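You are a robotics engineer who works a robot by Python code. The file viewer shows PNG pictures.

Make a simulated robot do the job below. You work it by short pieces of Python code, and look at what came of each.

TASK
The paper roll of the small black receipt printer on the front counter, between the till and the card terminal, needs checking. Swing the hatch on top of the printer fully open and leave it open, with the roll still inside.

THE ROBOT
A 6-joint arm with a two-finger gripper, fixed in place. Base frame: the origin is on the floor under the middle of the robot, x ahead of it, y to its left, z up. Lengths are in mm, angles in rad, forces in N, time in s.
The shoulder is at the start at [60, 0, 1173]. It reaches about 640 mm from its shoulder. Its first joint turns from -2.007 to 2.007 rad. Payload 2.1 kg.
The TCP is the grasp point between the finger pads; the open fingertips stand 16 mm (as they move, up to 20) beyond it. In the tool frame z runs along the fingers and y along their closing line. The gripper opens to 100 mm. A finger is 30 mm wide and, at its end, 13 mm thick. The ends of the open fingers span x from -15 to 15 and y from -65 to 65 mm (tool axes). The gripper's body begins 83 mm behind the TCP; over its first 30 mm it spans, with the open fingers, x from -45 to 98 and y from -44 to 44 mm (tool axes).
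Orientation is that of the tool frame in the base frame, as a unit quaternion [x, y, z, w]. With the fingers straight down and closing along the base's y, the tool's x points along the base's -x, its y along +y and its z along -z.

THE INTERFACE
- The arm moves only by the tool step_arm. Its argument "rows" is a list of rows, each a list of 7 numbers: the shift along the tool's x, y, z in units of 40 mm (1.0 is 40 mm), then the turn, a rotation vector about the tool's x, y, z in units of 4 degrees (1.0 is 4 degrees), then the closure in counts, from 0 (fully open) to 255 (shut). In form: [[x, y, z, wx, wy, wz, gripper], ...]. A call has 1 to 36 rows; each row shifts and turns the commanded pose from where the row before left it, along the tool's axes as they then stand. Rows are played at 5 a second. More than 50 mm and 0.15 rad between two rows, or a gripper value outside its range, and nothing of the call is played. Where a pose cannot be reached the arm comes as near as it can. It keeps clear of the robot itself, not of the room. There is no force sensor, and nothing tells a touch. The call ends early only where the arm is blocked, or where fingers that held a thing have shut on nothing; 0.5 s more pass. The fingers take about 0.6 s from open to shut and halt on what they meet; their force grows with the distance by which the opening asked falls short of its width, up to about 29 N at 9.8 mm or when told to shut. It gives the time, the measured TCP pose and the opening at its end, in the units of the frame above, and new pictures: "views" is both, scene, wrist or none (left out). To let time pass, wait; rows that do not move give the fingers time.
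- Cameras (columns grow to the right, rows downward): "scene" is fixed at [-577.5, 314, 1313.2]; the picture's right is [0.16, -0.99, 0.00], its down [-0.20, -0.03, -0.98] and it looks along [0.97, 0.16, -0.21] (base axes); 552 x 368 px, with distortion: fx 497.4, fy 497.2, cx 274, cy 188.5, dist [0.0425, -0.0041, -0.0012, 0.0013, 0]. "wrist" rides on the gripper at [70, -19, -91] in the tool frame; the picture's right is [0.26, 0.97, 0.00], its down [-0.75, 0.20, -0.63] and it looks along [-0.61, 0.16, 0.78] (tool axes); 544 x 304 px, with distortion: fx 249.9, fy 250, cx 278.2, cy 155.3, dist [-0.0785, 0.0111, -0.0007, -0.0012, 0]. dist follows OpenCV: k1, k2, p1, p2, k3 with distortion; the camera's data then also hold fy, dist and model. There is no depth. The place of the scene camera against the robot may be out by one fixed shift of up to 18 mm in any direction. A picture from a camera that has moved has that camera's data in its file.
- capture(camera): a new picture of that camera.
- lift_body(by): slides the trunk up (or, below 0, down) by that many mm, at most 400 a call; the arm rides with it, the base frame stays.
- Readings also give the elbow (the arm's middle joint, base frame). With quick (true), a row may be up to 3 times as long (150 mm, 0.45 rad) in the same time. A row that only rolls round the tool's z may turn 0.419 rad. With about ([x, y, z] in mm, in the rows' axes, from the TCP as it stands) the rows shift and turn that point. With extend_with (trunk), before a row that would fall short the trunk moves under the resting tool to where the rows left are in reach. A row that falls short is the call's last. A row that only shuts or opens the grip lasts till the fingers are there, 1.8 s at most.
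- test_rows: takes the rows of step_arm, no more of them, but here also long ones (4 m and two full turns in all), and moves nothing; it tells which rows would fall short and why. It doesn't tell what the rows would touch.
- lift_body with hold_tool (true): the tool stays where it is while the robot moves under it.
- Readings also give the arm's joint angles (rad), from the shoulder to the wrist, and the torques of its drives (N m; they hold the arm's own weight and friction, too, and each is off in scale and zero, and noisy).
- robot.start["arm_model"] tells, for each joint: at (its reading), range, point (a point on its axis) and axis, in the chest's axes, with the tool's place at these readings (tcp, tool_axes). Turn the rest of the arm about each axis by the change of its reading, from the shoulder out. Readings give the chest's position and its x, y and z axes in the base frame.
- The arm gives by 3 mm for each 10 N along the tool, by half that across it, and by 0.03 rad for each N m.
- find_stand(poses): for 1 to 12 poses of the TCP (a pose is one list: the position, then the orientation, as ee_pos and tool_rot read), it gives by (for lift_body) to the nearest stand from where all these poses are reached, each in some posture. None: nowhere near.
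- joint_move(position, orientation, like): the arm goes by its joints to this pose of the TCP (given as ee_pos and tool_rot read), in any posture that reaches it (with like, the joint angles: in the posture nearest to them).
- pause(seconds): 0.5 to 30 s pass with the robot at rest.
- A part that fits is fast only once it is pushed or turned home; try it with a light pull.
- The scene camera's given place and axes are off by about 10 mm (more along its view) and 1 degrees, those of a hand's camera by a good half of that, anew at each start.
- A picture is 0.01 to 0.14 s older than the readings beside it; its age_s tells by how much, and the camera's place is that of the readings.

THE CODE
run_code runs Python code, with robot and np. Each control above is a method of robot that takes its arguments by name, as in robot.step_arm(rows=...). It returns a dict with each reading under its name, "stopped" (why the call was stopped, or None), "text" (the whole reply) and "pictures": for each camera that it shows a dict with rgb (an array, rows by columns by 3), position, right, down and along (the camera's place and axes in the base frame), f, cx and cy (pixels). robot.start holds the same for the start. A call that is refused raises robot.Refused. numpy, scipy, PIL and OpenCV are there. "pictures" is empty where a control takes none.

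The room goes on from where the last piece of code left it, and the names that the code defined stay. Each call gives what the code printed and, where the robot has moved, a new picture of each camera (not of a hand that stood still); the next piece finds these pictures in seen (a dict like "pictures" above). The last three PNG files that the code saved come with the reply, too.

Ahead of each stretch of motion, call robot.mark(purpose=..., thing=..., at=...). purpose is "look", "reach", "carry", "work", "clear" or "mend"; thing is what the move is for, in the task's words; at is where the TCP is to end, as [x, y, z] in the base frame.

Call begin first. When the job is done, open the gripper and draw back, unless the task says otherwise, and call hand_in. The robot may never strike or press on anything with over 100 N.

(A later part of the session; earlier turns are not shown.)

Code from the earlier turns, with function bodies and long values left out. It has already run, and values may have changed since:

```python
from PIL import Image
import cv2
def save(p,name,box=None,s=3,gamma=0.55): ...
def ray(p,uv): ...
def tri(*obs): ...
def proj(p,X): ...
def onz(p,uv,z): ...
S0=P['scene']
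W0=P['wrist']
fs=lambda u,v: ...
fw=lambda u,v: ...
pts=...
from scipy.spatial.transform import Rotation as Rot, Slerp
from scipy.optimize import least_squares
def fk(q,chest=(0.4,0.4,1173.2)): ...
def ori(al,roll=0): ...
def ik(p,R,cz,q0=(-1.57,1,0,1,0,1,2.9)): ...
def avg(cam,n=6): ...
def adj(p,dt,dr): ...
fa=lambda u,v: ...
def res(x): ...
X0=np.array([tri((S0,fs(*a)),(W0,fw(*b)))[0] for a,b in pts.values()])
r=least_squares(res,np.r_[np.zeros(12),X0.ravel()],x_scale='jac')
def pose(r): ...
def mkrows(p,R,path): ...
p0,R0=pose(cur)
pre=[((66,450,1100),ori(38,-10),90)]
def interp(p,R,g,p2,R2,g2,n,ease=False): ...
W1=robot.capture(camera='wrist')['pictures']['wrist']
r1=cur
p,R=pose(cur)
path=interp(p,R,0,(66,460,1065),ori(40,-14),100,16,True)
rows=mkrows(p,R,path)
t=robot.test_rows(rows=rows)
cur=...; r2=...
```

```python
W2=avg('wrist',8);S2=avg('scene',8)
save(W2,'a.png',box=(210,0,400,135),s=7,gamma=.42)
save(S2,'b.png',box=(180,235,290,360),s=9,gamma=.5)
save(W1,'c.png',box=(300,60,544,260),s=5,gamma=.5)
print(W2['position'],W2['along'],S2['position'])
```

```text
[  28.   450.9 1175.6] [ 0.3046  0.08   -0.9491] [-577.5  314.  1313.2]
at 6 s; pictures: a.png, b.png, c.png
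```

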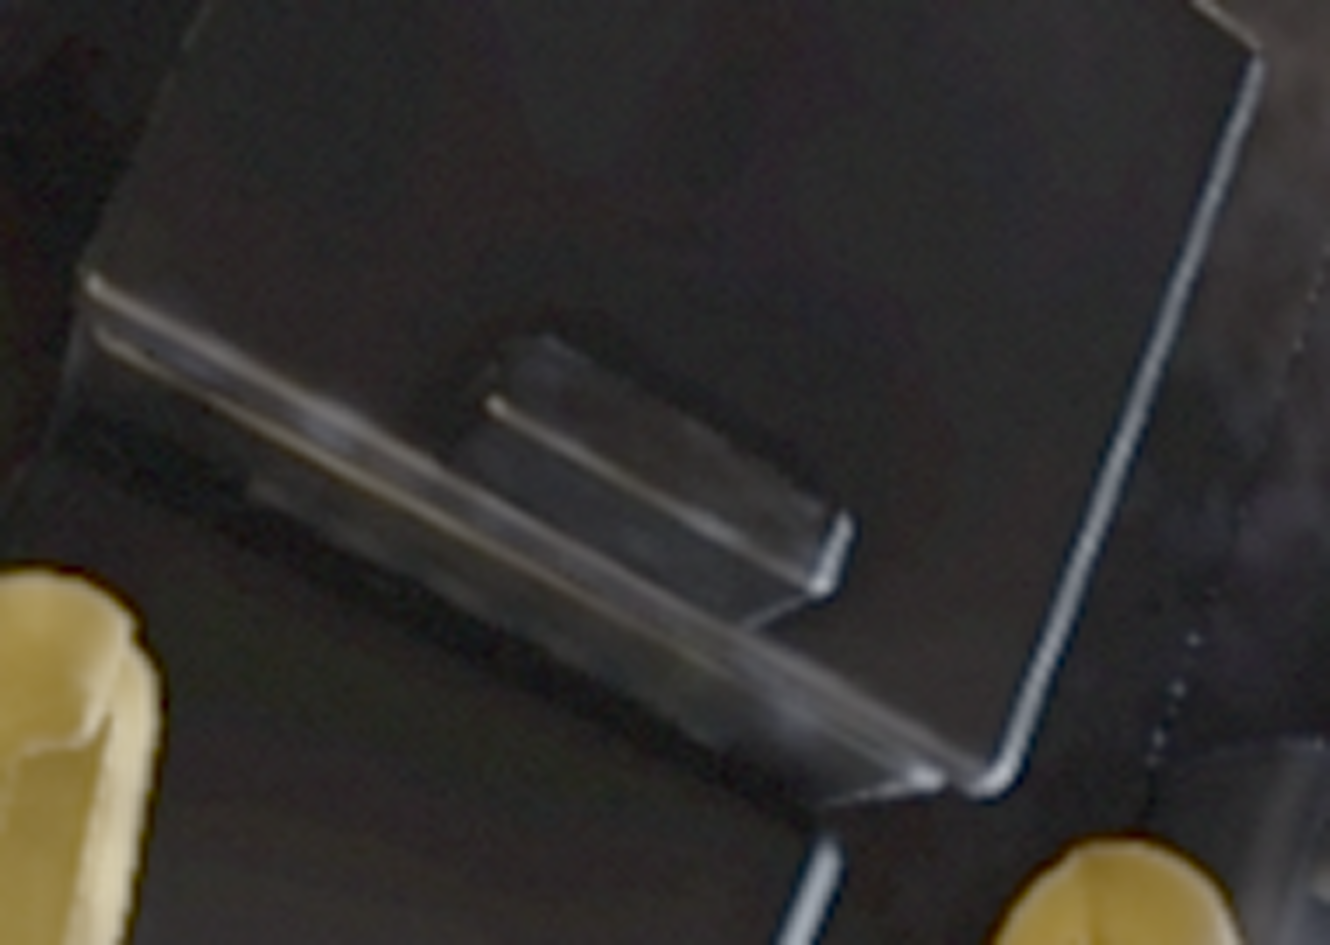

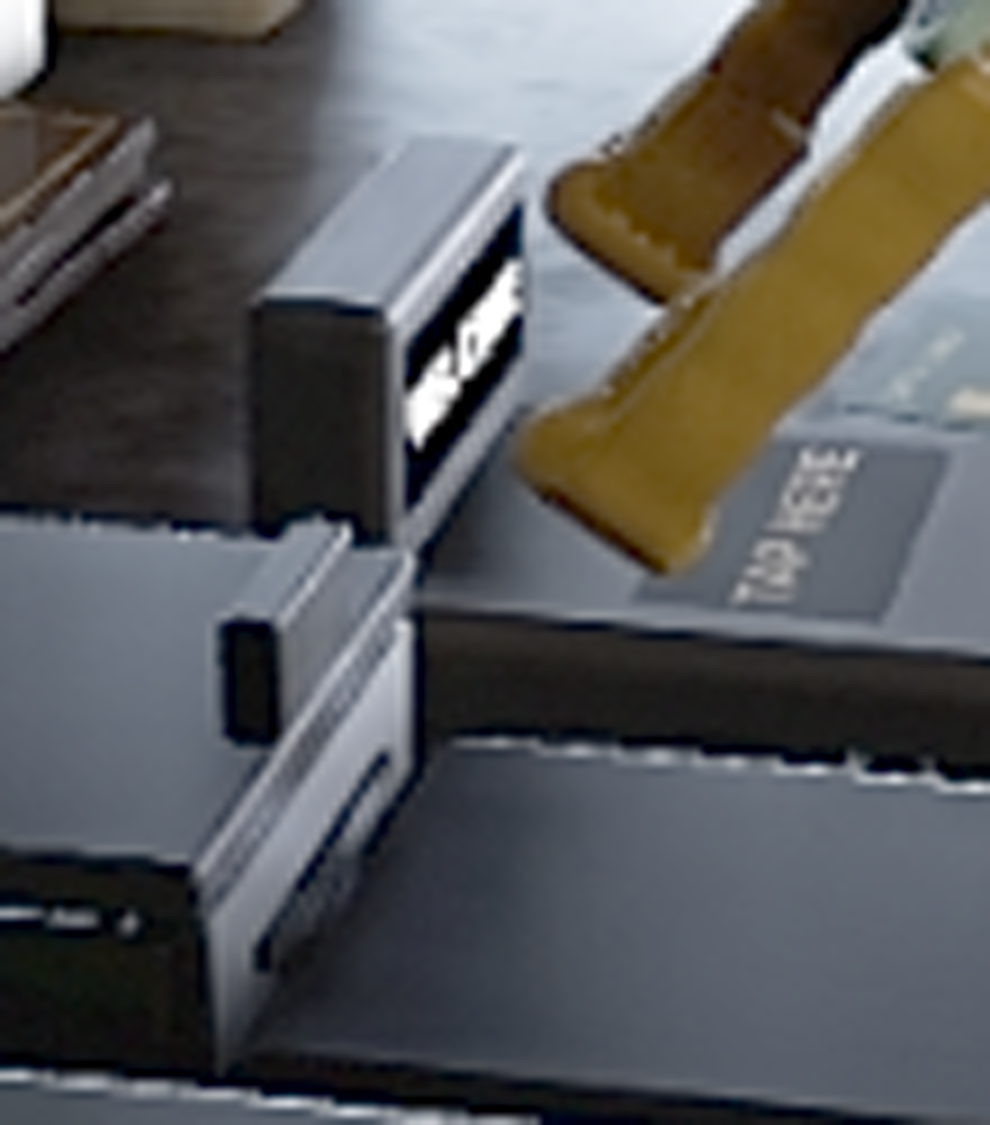

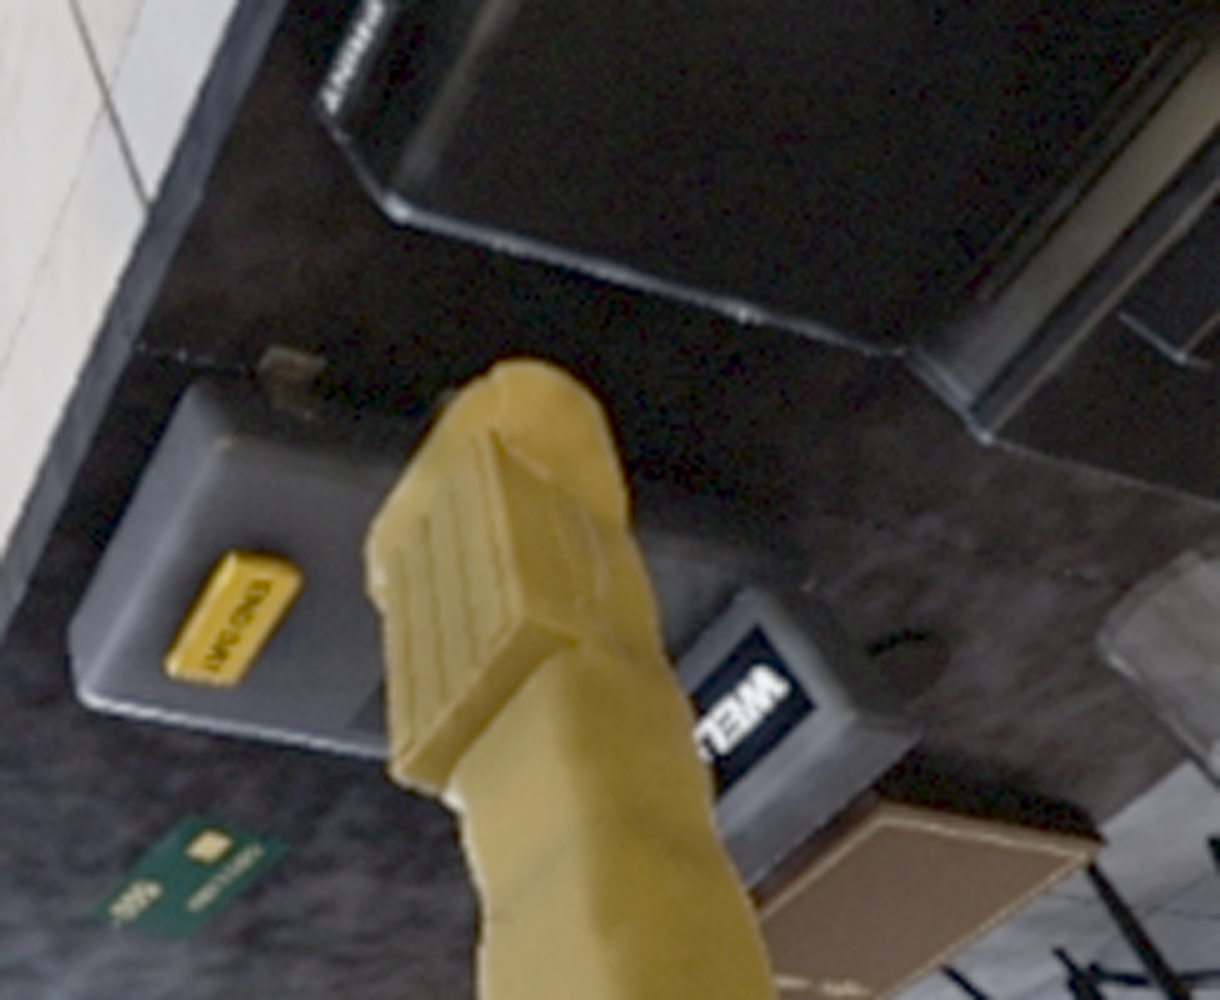

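```python
def crop(x0,y0,s): return lambda u,v:np.array((x0+(u+.5)/s-.5,y0+(v+.5)/s-.5))
cS=crop(115,275,10);cS5=crop(90,230,5);cW0=crop(290,0,5);cW1=crop(300,60,5);cW2=crop(210,0,7);cW2f=crop(0,0,2.5);cS2=crop(110,130,4);cS9=crop(180,235,9)
views={'W0':(W0,robot.start),'W1':(W1,r1),'W2':(W2,r2)}
# box model: origin = middle of hatch's front top edge; params: ox,oy,oz,yaw,w,L,tw,th,tt,t0,thick
def model(m):
    ox,oy,oz,yaw,w,L,tw,th,tt,t0,tk=m;b=.7
    d={'fn':(-w/2+b,b,-b),'ff':(w/2-b,b,-b),'bf':(w/2-b,L-b,-b),'bn':(-w/2+b,L-b,-b),
       'tnf':(-tw/2+b,t0+b,th-b),'tnb':(-tw/2+b,t0+tt-b,th-b),'tff':(tw/2-b,t0+b,th-b),'tfb':(tw/2-b,t0+tt-b,th-b),'sf':(w/2-b,b,-tk-b),'sn':(-w/2+b,b,-tk-b)}
    R=Rot.from_rotvec([0,0,yaw]);return {k:R.apply(v)+[ox,oy,oz] for k,v in d.items()}
obs=[('S','fn',cS(868,567)),('S','ff',cS(1105,213)),('S','bf',cS(452,160)),('S','bn',cS(120,493)),('S','tnf',cS(955,290)),('S','tnb',cS(897,288)),('S','tff',cS(1036,182)),('S','tfb',cS(980,180)),('S','sf',cS(1103,292)),
('W0','fn',cW0(1005,118)),('W0','ff',cW0(755,487)),('W0','bf',cW0(995,562)),('W0','bn',cW0(1258,235)),('W0','tnf',cW0(950,278)),('W0','tff',cW0(868,402)),('W0','tfb',cW0(893,410)),
('W1','ff',cW1(985,438)),('W1','tff',cW1(1180,360)),
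('W2','fn',cW2(88,280)),('W2','ff',cW2(995,788)),('W2','bf',cW2(1260,52)),('W2','tnf',cW2(492,403)),('W2','tnb',cW2(530,328)),('W2','tff',cW2(820,590)),('W2','tfb',cW2(847,515)),('W2','sf',cW2(930,782)),
('S','chip',cS5(990,248)),('W0','chip',cW0(207,918)),('W1','chip',cW1(208,845)),('W2','chip',cW2f(1145,584)),
('S','key',cS5(1140,315)),('W0','key',cW0(212,668)),('W1','key',cW1(235,622)),
('S','low',cS5(1185,480)),('W0','low',cW0(303,315)),('W1','low',cW1(397,210)),('W2','low',cW2f(676,673)),
('S','menu',cS5(345,243)),('W0','menu',cW0(778,885)),('W1','menu',cW1(888,812)),('W2','menu',cW2f(1186,137))]
free=['chip','key','low','menu']
tool_obs=[(robot.start,(0,59,16),fa(155,920),1.5),(robot.start,(0,-59,16),fa(820,932),1.5),
 (r2,(0,-37,18),cS9(597,525),1.5),(r2,(0,37,18),cS9(620,268),1.5)]
def cams(x):
    c={'S':adj(S0,x[:3],x[3:6])}
    for k,(W,r) in views.items():
        R=pose(r)[1];c[k]=adj(W,R.apply(x[6:9]),R.apply(x[9:12]))
    return c
def res(x,show=False):
    c=cams(x);X=model(x[12:23]);X.update(dict(zip(free,x[23:].reshape(-1,3))))
    r=[x[:3]/12,x[3:6]/.012,x[6:9]/3.5,x[9:12]/.007]
    for v,k,uv in obs:
        e=proj(c[v],X[k])[0]-uv;r.append(e/.6)
        if show and np.abs(e).max()>.8:print(v,k,e.round(1))
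    for rr,pt,uv,s in tool_obs:
        p,R=pose(rr);e=proj(c['S'],p+R.apply(pt))[0]-uv;r.append(e/s)
        if show:print(pt,e.round(1))
    return np.concatenate(r)
x0=np.r_[np.zeros(12),66,525,990,0,118,106,38,20,9,0,10,443,475,895,265,395,945,123,368,955,330,640,920]
sol=least_squares(res,x0,x_scale='jac');xs=sol.x;res(xs,True)
sd=np.sqrt(np.diag(np.linalg.inv(sol.jac.T@sol.jac)))
np.set_printoptions(suppress=True,linewidth=160)
print(sol.cost,xs[:12].round(3));print(xs[12:23].round(3));print(sd[12:23].round(2));print(xs[23:].round(1))
C=cams(xs);p,R=pose(r2);print(proj(C['S'],p+R.apply([0,0,-220])+[-30,0,0]),cS2(1020,85))
```

```text
W0 fn [-1.1  0.5]
W0 tnf [0.8 0. ]
W2 ff [ 0.3 -1.4]
W2 sf [0.8 1.4]
W0 menu [-1.  -1.2]
(0, 59, 16) [-0.9  0.7]
(0, -59, 16) [0.3 0.7]
(0, -37, 18) [ 0.1 -1.6]
(0, 37, 18) [-0.7 -0.3]
26.494213611443413 [  4.759  12.81  -10.755  -0.007  -0.016   0.008  -3.915  -3.964  -0.492   0.001   0.003   0.006]
[ 70.378 521.961 991.605  -0.004 118.679 107.04   39.648  21.543  10.138  -0.662  13.684]
[0.97 1.12 1.59 0.   0.66 0.67 0.41 0.53 0.38 0.42 0.81]
[441.9 468.7 902.4 267.8 390.5 950.1 126.5 365.3 958.2 320.8 714.2 932.9]
[[365.82026147 151.78937151]] [364.625 150.875]
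at 6 s; pictures: none, as the robot has not moved
```

```python
print('low back',tri((C['S'],cS(1150,428)),(C['W2'],cW2(828,842)),(C['W1'],cW1(895,352)),(C['W0'],cW0(705,435))))
p,R=pose(r2);print(np.degrees((ori(40,-14).inv()*R).as_rotvec()))
cpt=np.array([11,6,11.5]);H=np.array([629,981.])
def at_corner(y,z,al,roll=-14,x=68):
    R=ori(al,roll);return np.array([x,y,z])-R.apply(cpt),R,255
plan=[at_corner(510,984,35)]
for th,rad,al in [(0,109,36),(8,108,41),(16,107,47),(24,105,53),(32,102,58),(42,96,62),(52,88,67),(62,80,73),(72,72,79),(82,66,84),(92,62,87),(100,60,89),(108,60,90)]:
    t=np.radians(th);w=at_corner(H[0]-rad*np.cos(t),H[1]+rad*np.sin(t),al);plan.append(w);print(th,w[0].round(),ik(w[0],w[1],1033))
print(robot.test_rows(rows=mkrows(p,R,plan))['text'])
```

```text
low back (array([126.2, 516.1, 958.5]), [1.6, 0.3, 0.4, 2.2])
[ 0.10658893  0.18856232 -0.13148468]
0 [ 65. 503. 983.] (array([-1.56,  0.75,  1.03,  0.01,  0.74,  2.88]), 0.0)
8 [ 65. 505. 997.] (array([-1.56,  0.67,  1.17,  0.01,  0.59,  2.88]), 0.0)
16 [  65.  509. 1009.] (array([-1.56,  0.6 ,  1.3 ,  0.02,  0.42,  2.87]), 0.0)
24 [  65.  517. 1021.] (array([-1.56,  0.57,  1.39,  0.04,  0.26,  2.85]), 0.0)
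32 [  65.  526. 1031.] (array([-1.56,  0.57,  1.41,  0.08,  0.15,  2.82]), 0.0)
42 [  65.  542. 1040.] (array([-1.56,  0.61,  1.36,  0.13,  0.09,  2.76]), 0.0)
52 [  65.  559. 1044.] (array([-1.56,  0.68,  1.31, -0.11, -0.02,  3.  ]), 1.1)
62 [  65.  577. 1043.] (array([-1.56,  0.76,  1.27, -0.07, -0.16,  2.96]), 0.0)
72 [  65.  593. 1040.] (array([-1.56,  0.87,  1.2 , -0.04, -0.31,  2.93]), 0.0)
82 [  65.  607. 1036.] (array([-1.56,  0.98,  1.11, -0.03, -0.41,  2.92]), 0.0)
92 [  65.  619. 1031.] (array([-1.56,  1.08,  0.97, -0.03, -0.43,  2.92]), 0.0)
100 [  65.  628. 1028.] (array([-1.56,  1.17,  0.85, -0.03, -0.43,  2.92]), 0.0)
108 [  65.  636. 1026.] (array([-1.56,  1.26,  0.68, -0.03, -0.37,  2.92]), 0.0)
every row is in reach
at 6 s; pictures: scene, wrist
```

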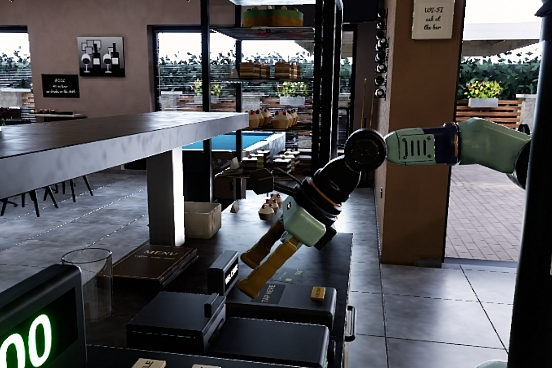

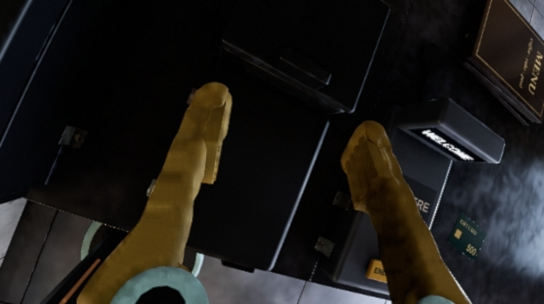

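```python
cmd=(np.array([65.5,460.7,1063.6]),ori(40,-14),100)
def go(path,views='both'):
    global cmd,cur
    rows=mkrows(cmd[0],cmd[1],path);t=robot.test_rows(rows=rows)
    assert t['text'].startswith('every'),t['text']
    cur=robot.step_arm(rows=rows,views=views);cmd=path[-1]
    p,R=pose(cur);print(cur['text']);print('cmd',np.round(cmd[0],1),'err',(p-cmd[0]).round(1),np.degrees((cmd[1].inv()*R).as_rotvec()).round(2),cur['stopped'])
w=at_corner(511,986,34)
robot.mark(purpose='reach',thing='hatch of the receipt printer',at=[float(v) for v in w[0]])
path=[(p,R,255) for p,R,g in interp(*cmd,*w,8,True)]
go(path);r3=cur
W3=avg('wrist',8);S3=avg('scene',8)
save(W3,'a.png',box=(180,20,400,180),s=6,gamma=.45)
save(S3,'b.png',box=(190,275,270,365),s=12,gamma=.5)
```

```text
time_s: 7.9
ee_pos: [65.2, 493.8, 989.5]
tool_rot: [0.587, 0.754, 0.232, -0.18]
opening: 0.0
joint angles: [-1.559, 0.719, 0.0, 1.031, 0.01, 0.796, 2.876]
joint torques: [-0.64, -7.5, 0.11, -3.64, -0.03, -0.75, 0.04]
elbow: [64.1, 166.7, 1178.8]
joints allow a turn about the tool's z of: [0.0, -5.76]
trunk travel left (down, up): [-668.0, 322.0]
chest position: [0.1, 0.7, 1033.3]
chest axes: [[1.0, 0.0, 0.0], [0.0, 1.0, -0.0002], [0.0, 0.0002, 1.0]]
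cmd [ 64.8 494.5 988.8] err [ 0.4 -0.7  0.7] [-0.09  0.15 -0.21] None
at 8 s; pictures: scene, wrist, a.png, b.png
```

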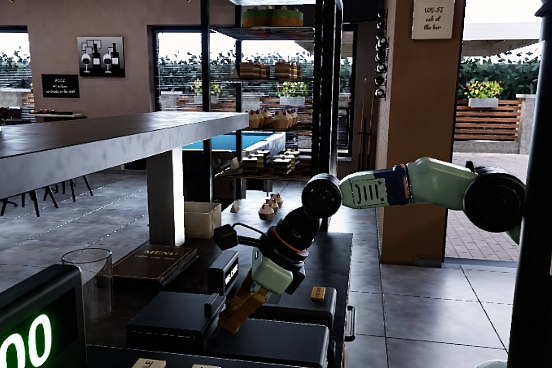

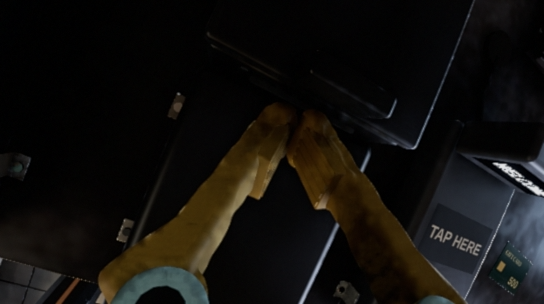

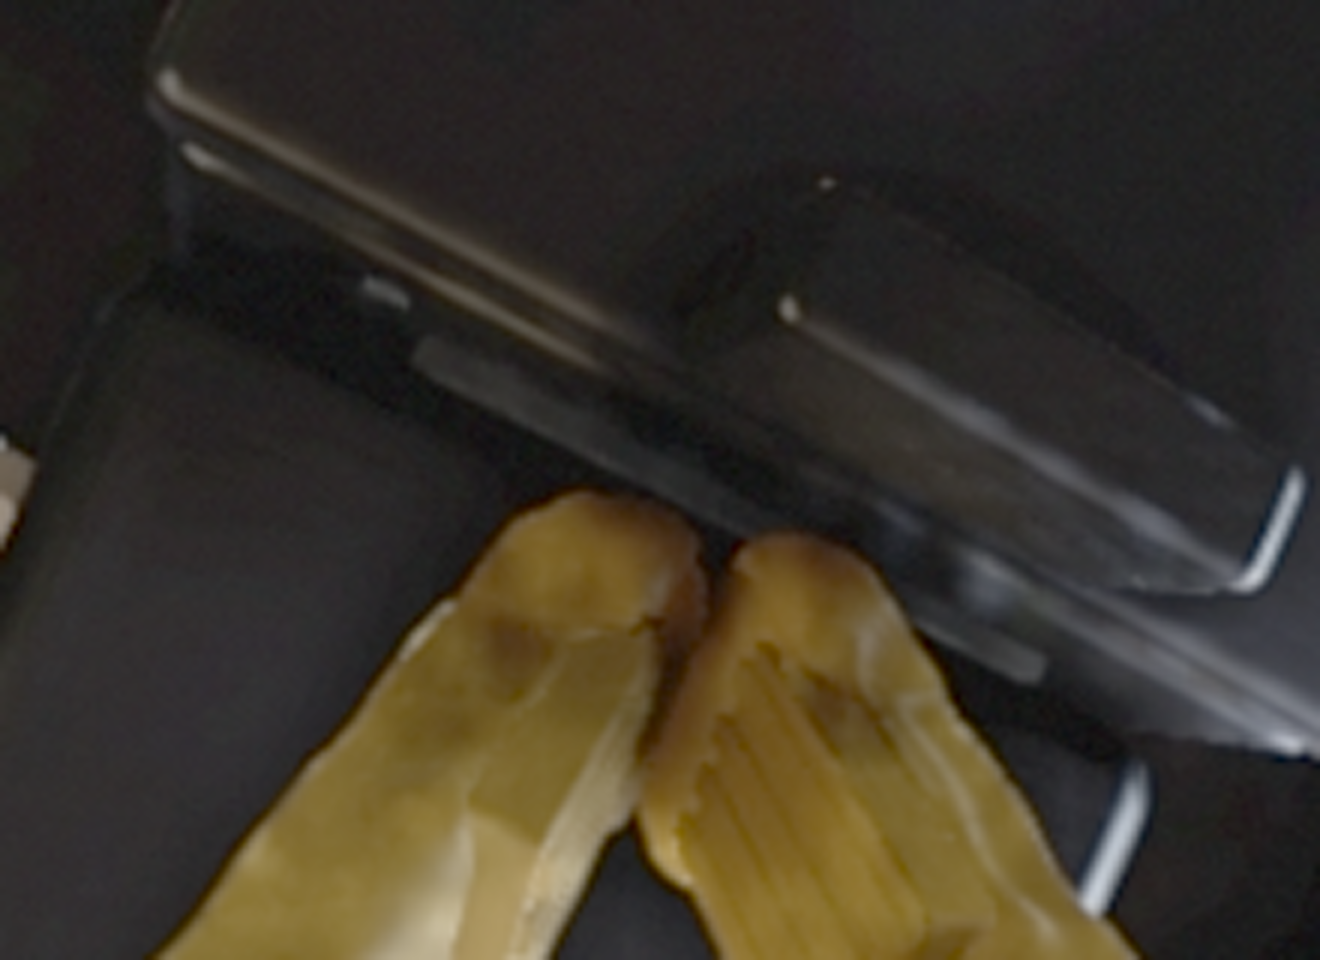

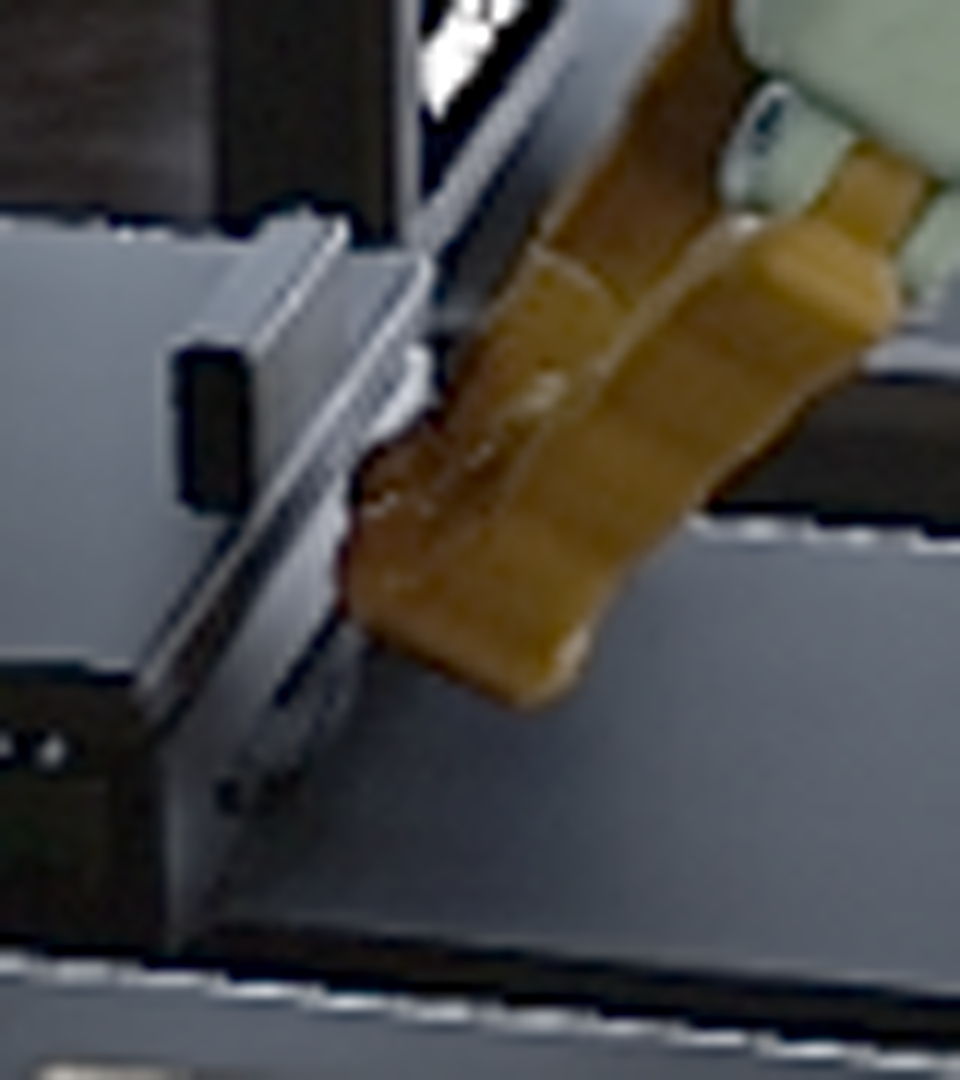

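```python
cW3=crop(180,20,6);cS3=crop(190,275,12)
views['W3']=(W3,r3)
obs+=[('W3','fn',cW3(165,78)),('W3','tnf',cW3(787,308)),('W3','tnb',cW3(826,182)),('W3','tff',cW3(1250,585)),('W3','tfb',cW3(1300,472)),('W3','sf',cW3(1292,745)),('W3','sn',cW3(190,152))]
tool_obs+=[(r3,(0,-6,10),cS3(465,620),1.)]
sol=least_squares(res,xs,x_scale='jac');xs=sol.x;res(xs,True)
print(sol.cost,xs[:12].round(3));print(xs[12:23].round(3));C=cams(xs)
p,R=pose(r3)
for a,b in (((400,492),(805,605)),((385,585),(600,570))):
    X,e=tri((C['S'],cS3(*a)),(C['W3'],cW3(*b)));print(X,e,R.inv().apply(X-p).round(1))
def onx(p,uv,x):
    o,d=ray(p,uv);return (o+d*(x-o[0])/d[0]).round(1)
print('lead',onx(C['S'],cS3(352,495),68),onz(C['W3'],cW3(840,540),985),'lowest',onx(C['S'],cS3(525,710),61))
print('seam',onx(C['S'],cS3(335,497),70))
def overlay(P_,c,lines,name,box,s,gamma=.5):
    im=np.asarray(P_['rgb'])[box[1]:box[3],box[0]:box[2]];im=(255*(im/255.)**gamma).astype(np.uint8);im=cv2.resize(im,None,fx=s,fy=s,interpolation=cv2.INTER_CUBIC)
    for L,col in lines:
        uv=(proj(c,np.array(L))-box[:2]+.5)*s-.5;cv2.polylines(im,[uv.round().astype(np.int32)],False,col,1,cv2.LINE_AA)
    Image.fromarray(im).save(name)
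ox,oy,oz=xs[12:15]
L=[([(ox-59,oy+107,oz-d),(ox-59,oy,oz-d),(ox,oy,oz-d),(ox+59,oy,oz-d)],c) for d,c in((0,(255,0,0)),(10,(0,255,0)),(33,(0,255,255)))]
overlay(S2,C['S'],L,'a.png',(170,280,245,360),13);overlay(W3,C['W3'],L,'b.png',(190,20,430,170),6)
```

```text
S sf [0.3 0.9]
W0 fn [-1.1  0.7]
W0 tnf [ 0.9 -0.2]
W2 fn [0.9 0.4]
W2 ff [ 0.5 -1.6]
W2 tnb [-1.  0.]
W2 sf [0.3 1.3]
W0 menu [-0.9 -1.3]
W3 fn [1.5 0.9]
W3 tnf [-0.9 -0.1]
W3 tnb [1.7 0.1]
W3 sn [-2.7 -1. ]
(0, 59, 16) [-1.1  1. ]
(0, -59, 16) [0.5 0.9]
(0, -37, 18) [-0.2 -0.4]
(0, 37, 18) [-1.   0.6]
(0, -6, 10) [ 0.2 -1.1]
54.245062808319 [ 7.292 13.732 -9.486 -0.005 -0.014  0.006 -3.077 -3.73  -1.955  0.001  0.003  0.009]
[ 70.261 521.559 993.66   -0.007 117.983 106.485  40.121  21.325   9.829  -0.824  14.621]
[ 70.3 509.9 988.6] [0.7, 0.7] [11.2  8.1  9.8]
[ 54.4 506.5 984.8] [0.1, 0.1] [10.3 -8.5 11. ]
lead [ 68.  514.5 988.9] [ 72.2 517.4 985. ] lowest [ 61.  491.7 967.2]
seam [ 70.  517.1 987.5]
at 8 s; pictures: a.png, b.png
```

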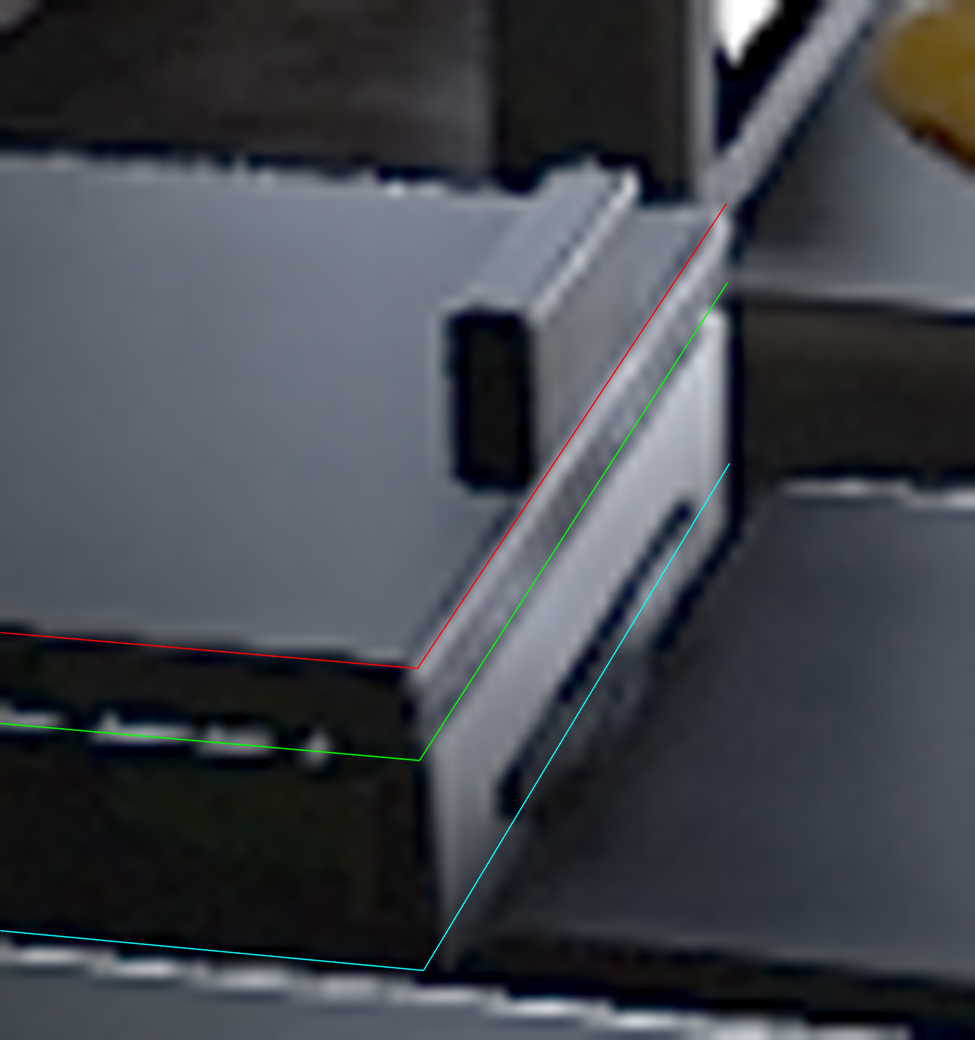

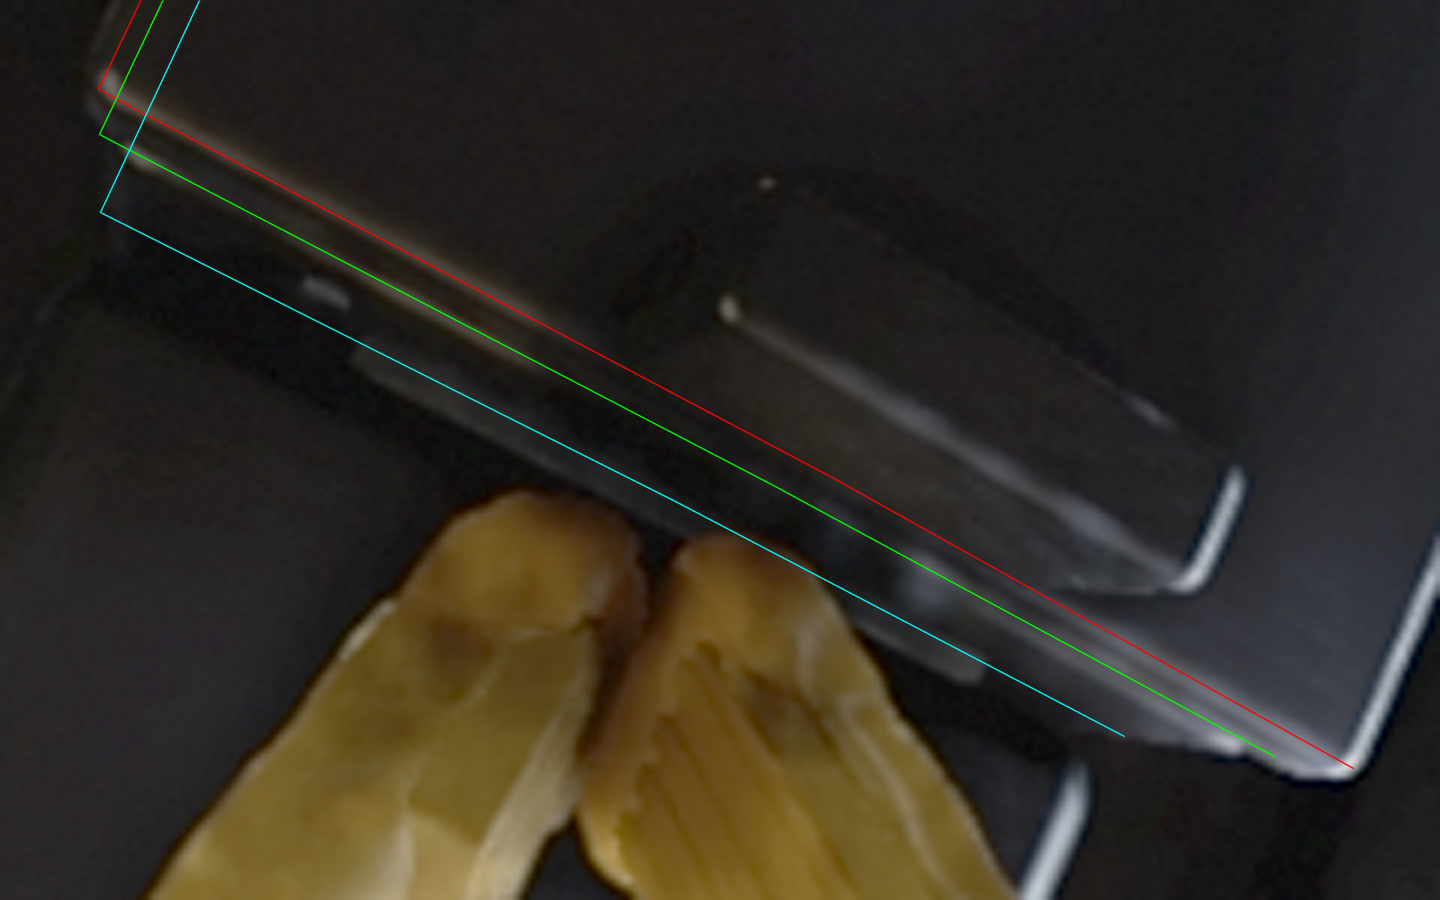

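```python
cpt=np.array([11,8,10.]);off=np.array([70.3,509.9,988.4])-(cmd[0]+cmd[1].apply(cpt));print(off)
def at_corner(y,z,al,roll=-14,x=70.3):
    R=ori(al,roll);return np.array([x,y,z])-off-R.apply(cpt),R,255
path=[at_corner(513.5,986,34),at_corner(516,985,34),at_corner(517.8,984.8,34)]
robot.mark(purpose='reach',thing='hatch of the receipt printer',at=[float(v) for v in path[-1][0]])
go(path);r4=cur
def look():
    global W,S,CW
    W=avg('wrist',4);S=avg('scene',4);R=pose(cur)[1];CW=adj(W,R.apply(xs[6:9]),R.apply(xs[9:12]))
look()
save(W,'a.png',box=(180,20,400,180),s=6,gamma=.45)
save(S,'b.png',box=(190,275,270,365),s=12,gamma=.5)
```

```text
[ 0.35940855 -0.66233533  0.88588163]
time_s: 8.8
ee_pos: [64.6, 500.3, 985.9]
tool_rot: [0.587, 0.754, 0.232, -0.18]
opening: 0.0
joint angles: [-1.559, 0.775, 0.0, 0.944, 0.009, 0.829, 2.878]
joint torques: [-0.4, -8.16, 0.03, -4.9, 0.08, -1.46, 0.03]
elbow: [61.5, 173.8, 1167.9]
joints allow a turn about the tool's z of: [0.0, -5.76]
trunk travel left (down, up): [-668.0, 322.0]
chest position: [0.5, -1.2, 1032.7]
chest axes: [[1.0, -0.0001, -0.0001], [0.0001, 1.0, 0.0011], [0.0001, -0.0011, 1.0]]
cmd [ 64.8 502.4 985.2] err [-0.2 -2.1  0.7] [-0.09  0.15 -0.21] None
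at 9 s; pictures: scene, wrist, a.png, b.png
```

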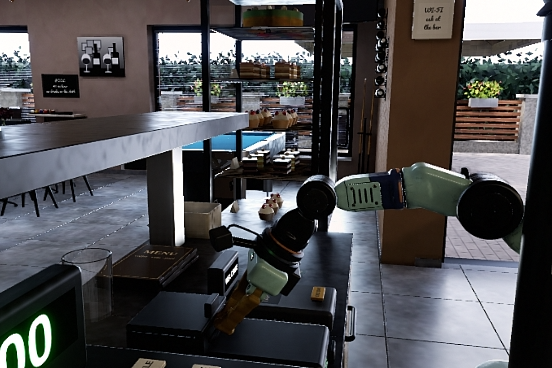

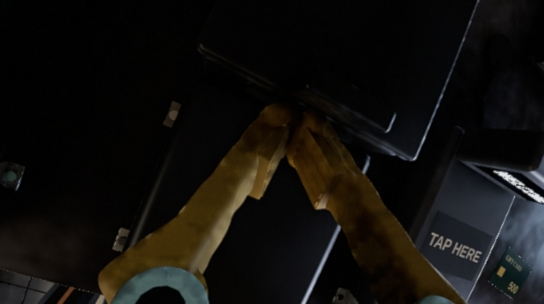

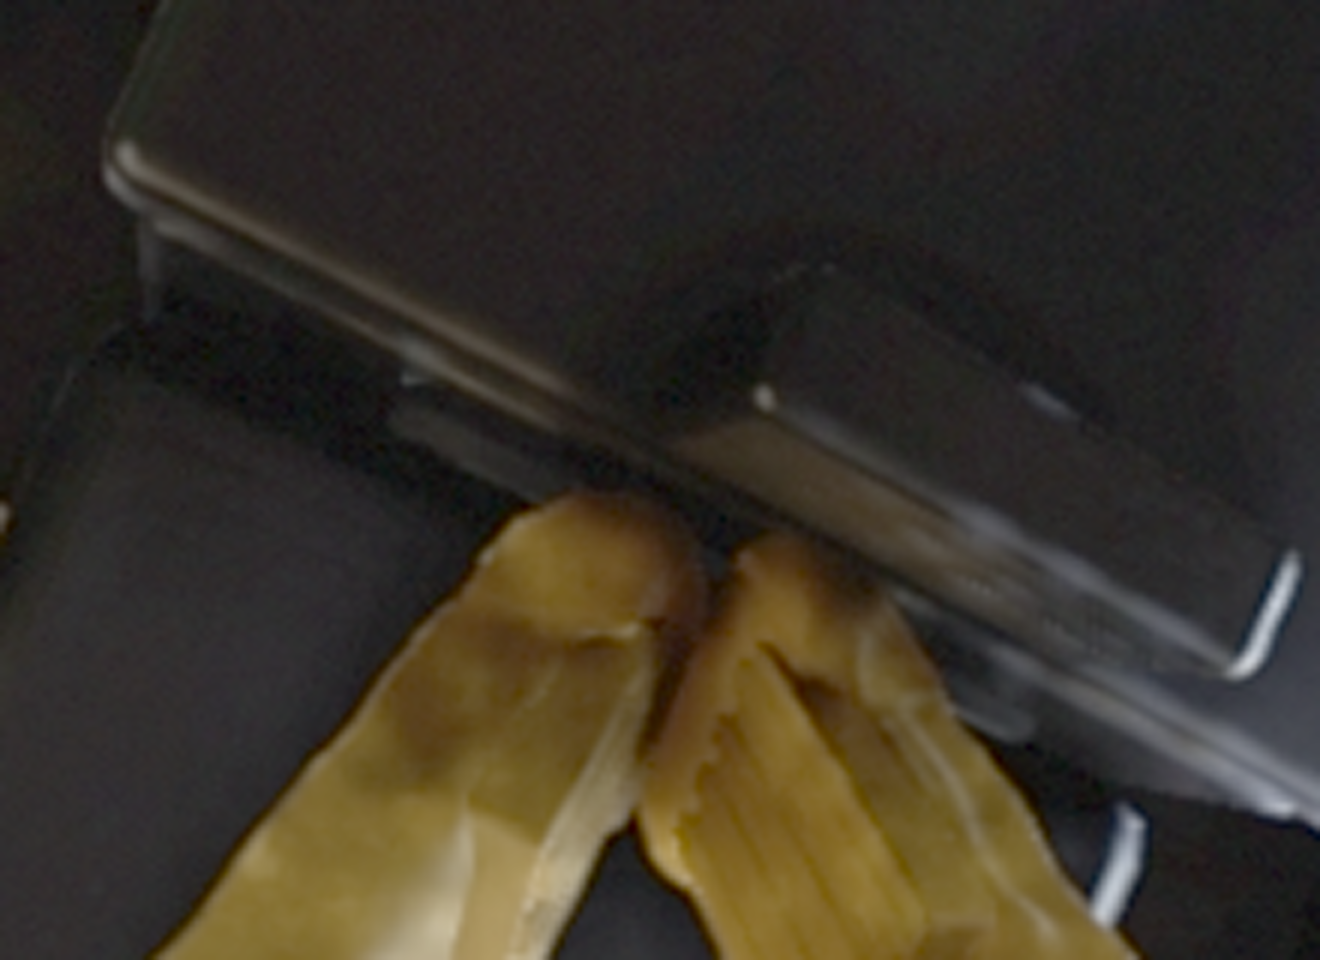

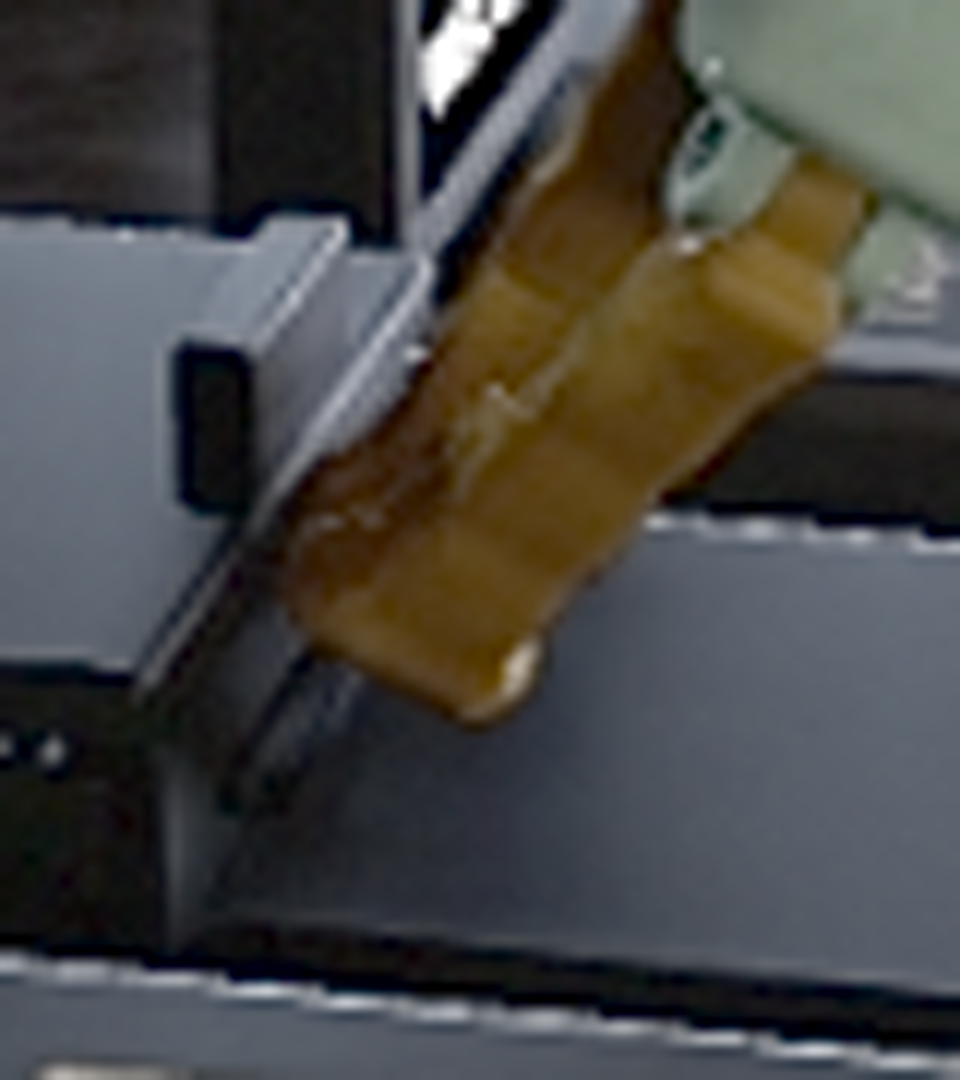

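```python
H=np.array([628,984.8])
def arc(th,rad,al,**k):
    t=np.radians(th);return at_corner(H[0]-rad*np.cos(t),H[1]+rad*np.sin(t),al,**k)
path=[arc(*a) for a in [(.7,109.5,35),(2,109.2,36.5),(4,109,38.5),(6.5,108.7,41),(9,108.4,43.5),(11.5,108.1,46),(14,107.8,48)]]
robot.mark(purpose='work',thing='hatch of the receipt printer',at=[float(v) for v in path[-1][0]])
go(path);r5=cur;look()
save(W,'a.png',box=(150,0,450,200),s=4.5,gamma=.45)
save(S,'b.png',box=(115,255,270,365),s=8,gamma=.5)
```

```text
time_s: 10.7
ee_pos: [64.3, 502.9, 1009.8]
tool_rot: [0.563, 0.719, 0.322, -0.25]
opening: 0.0
joint angles: [-1.559, 0.572, 0.0, 1.365, 0.012, 0.368, 2.878]
joint torques: [-0.12, -6.44, 0.02, -5.19, 0.04, -1.93, -0.03]
elbow: [64.1, 140.7, 1201.2]
joints allow a turn about the tool's z of: [0.175, -5.76]
trunk travel left (down, up): [-668.0, 322.0]
chest position: [-1.0, -3.1, 1034.0]
chest axes: [[1.0, 0.0, 0.0001], [0.0, 1.0, 0.0029], [-0.0001, -0.0029, 1.0]]
cmd [  64.8  508.2 1007.3] err [-0.5 -5.3  2.5] [-0.2   0.07  0.05] None
at 11 s; pictures: scene, wrist, a.png, b.png
```

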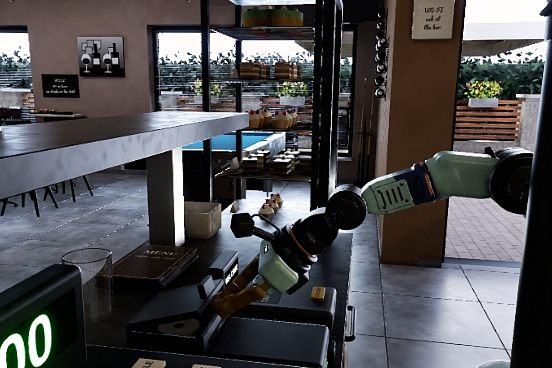

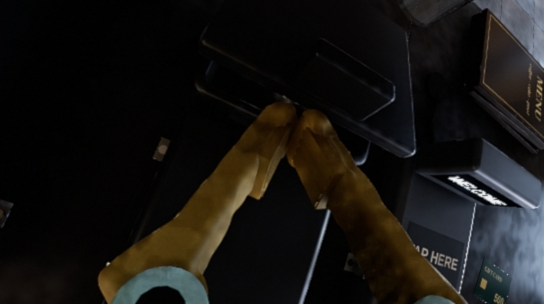

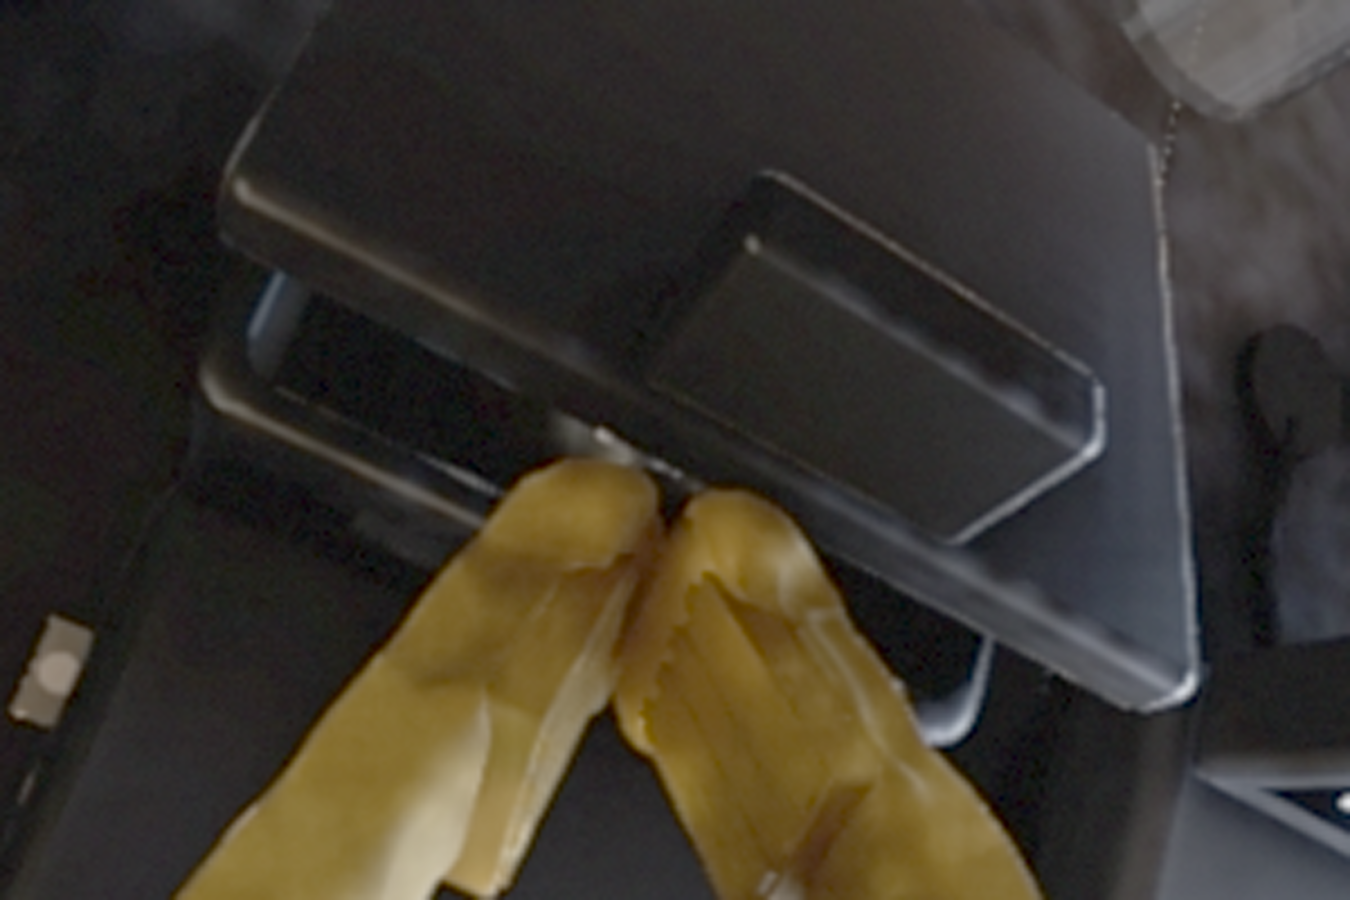

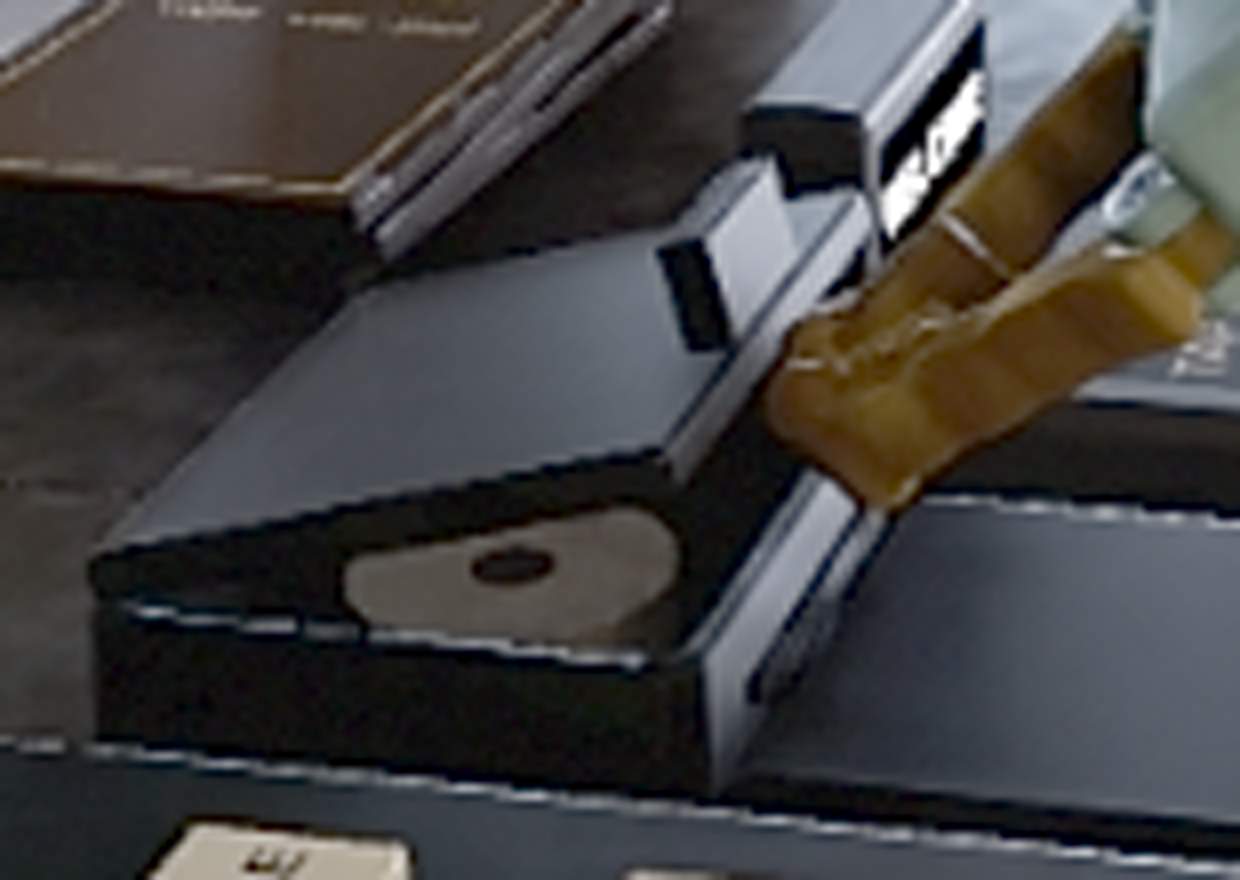

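```python
M0=model(xs[12:23])
def hatch(X,th,h):
    o=np.array([0,h[0],h[1]]);return Rot.from_rotvec([-np.radians(th),0,0]).apply(np.array(X)-o)+o
cs=crop(115,255,8);cw=crop(150,0,4.5)
ob5=[(C['S'],'fn',cs(665,452)),(C['S'],'ff',cs(860,190)),(C['S'],'bf',cs(362,292)),(C['S'],'bn',cs(88,560)),(C['S'],'tnf',cs(703,238)),(C['S'],'tnb',cs(658,247)),(C['S'],'tff',cs(772,157)),
(CW,'fn',cw(238,183)),(CW,'ff',cw(1190,685)),(CW,'bf',cw(1153,147)),(CW,'tnf',cw(752,243)),(CW,'tnb',cw(767,174)),(CW,'tff',cw(1097,447)),(CW,'tfb',cw(1100,383))]
f=lambda x:np.concatenate([proj(c,hatch(M0[k],x[0],x[1:]))[0]-uv for c,k,uv in ob5])
s=least_squares(f,[15,628,985]);print(s.x,s.fun.round(1))
p,R=pose(cur);cc=p+R.apply(cpt);print(cc,'in hatch frame',hatch(cc,-s.x[0],s.x[1:]))
p,R=pose(r4);print(p+R.apply(cpt))
```

```text
[ 15.87054316 621.32045345 992.43363573] [ 0.   0.6  0.3  0.6  0.7  0.6  0.5  1.   0.6  0.7  0.6  0.7  0.4  0.7  3.   0.   0.3 -0.2  0.2 -0.7  0.5 -0.7  0.1  0.3  0.9  1.  -0.2  0.5]
[  69.44194982  518.74855127 1012.51731023] in hatch frame [ 69.44194982 517.16620726 983.70196347]
[ 69.66342583 516.36147848 984.72075114]
at 11 s; pictures: none, as the robot has not moved
```

```python
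H=np.array([624,989.7])
pl=[(15,103.8,49.5),(19,104.2,51.5),(24,104.2,53.5),(29,104,55.5),(34,103.3,57.5),(39,102.3,59.5),(44,101,61.5),(49,99,63),(54,96.5,64.5),(59,93,66),(64,88.5,67),(68,84,68),(72,79,69)]
path=[arc(*a) for a in pl]
for w in path[::2]:print(w[0].round(),ik(w[0],w[1],1033))
robot.mark(purpose='work',thing='hatch of the receipt printer',at=[float(v) for v in path[-1][0]])
go(path);r6=cur;look()
save(W,'a.png',s=2.5,gamma=.45)
save(S,'b.png',box=(95,215,270,365),s=7,gamma=.5)
```

```text
[  65.  509. 1013.] (array([-1.56,  0.57,  1.38,  0.03,  0.33,  2.86]), 0.0)
[  65.  514. 1027.] (array([-1.56,  0.54,  1.41,  0.04,  0.26,  2.85]), 0.0)
[  65.  524. 1041.] (array([-1.56,  0.55,  1.39,  0.06,  0.2 ,  2.84]), 0.0)
[  65.  537. 1053.] (array([-1.56,  0.58,  1.35,  0.08,  0.14,  2.81]), 0.0)
[  65.  553. 1060.] (array([-1.56,  0.64,  1.26,  0.09,  0.12,  2.8 ]), 0.0)
[  65.  572. 1061.] (array([-1.56,  0.73,  1.14,  0.1 ,  0.11,  2.79]), 0.0)
[  65.  586. 1056.] (array([-1.56,  0.81,  1.04,  0.13,  0.09,  2.77]), 0.0)
time_s: 13.9
ee_pos: [63.7, 585.8, 1056.4]
tool_rot: [0.506, 0.65, 0.448, -0.348]
opening: 0.0
joint angles: [-1.56, 0.799, 0.0, 1.063, 0.105, 0.072, 2.786]
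joint torques: [-0.15, -8.91, -0.03, -3.79, 0.02, -1.28, 0.04]
elbow: [60.1, 176.1, 1165.1]
joints allow a turn about the tool's z of: [0.349, -5.934]
trunk travel left (down, up): [-668.0, 322.0]
chest position: [-0.6, 0.3, 1032.7]
chest axes: [[1.0, 0.0, 0.0], [0.0, 1.0, -0.0003], [0.0, 0.0003, 1.0]]
cmd [  64.8  586.4 1055.8] err [-1.1 -0.6  0.6] [-0.08  0.09 -0.24] None
at 14 s; pictures: scene, wrist, a.png, b.png
```

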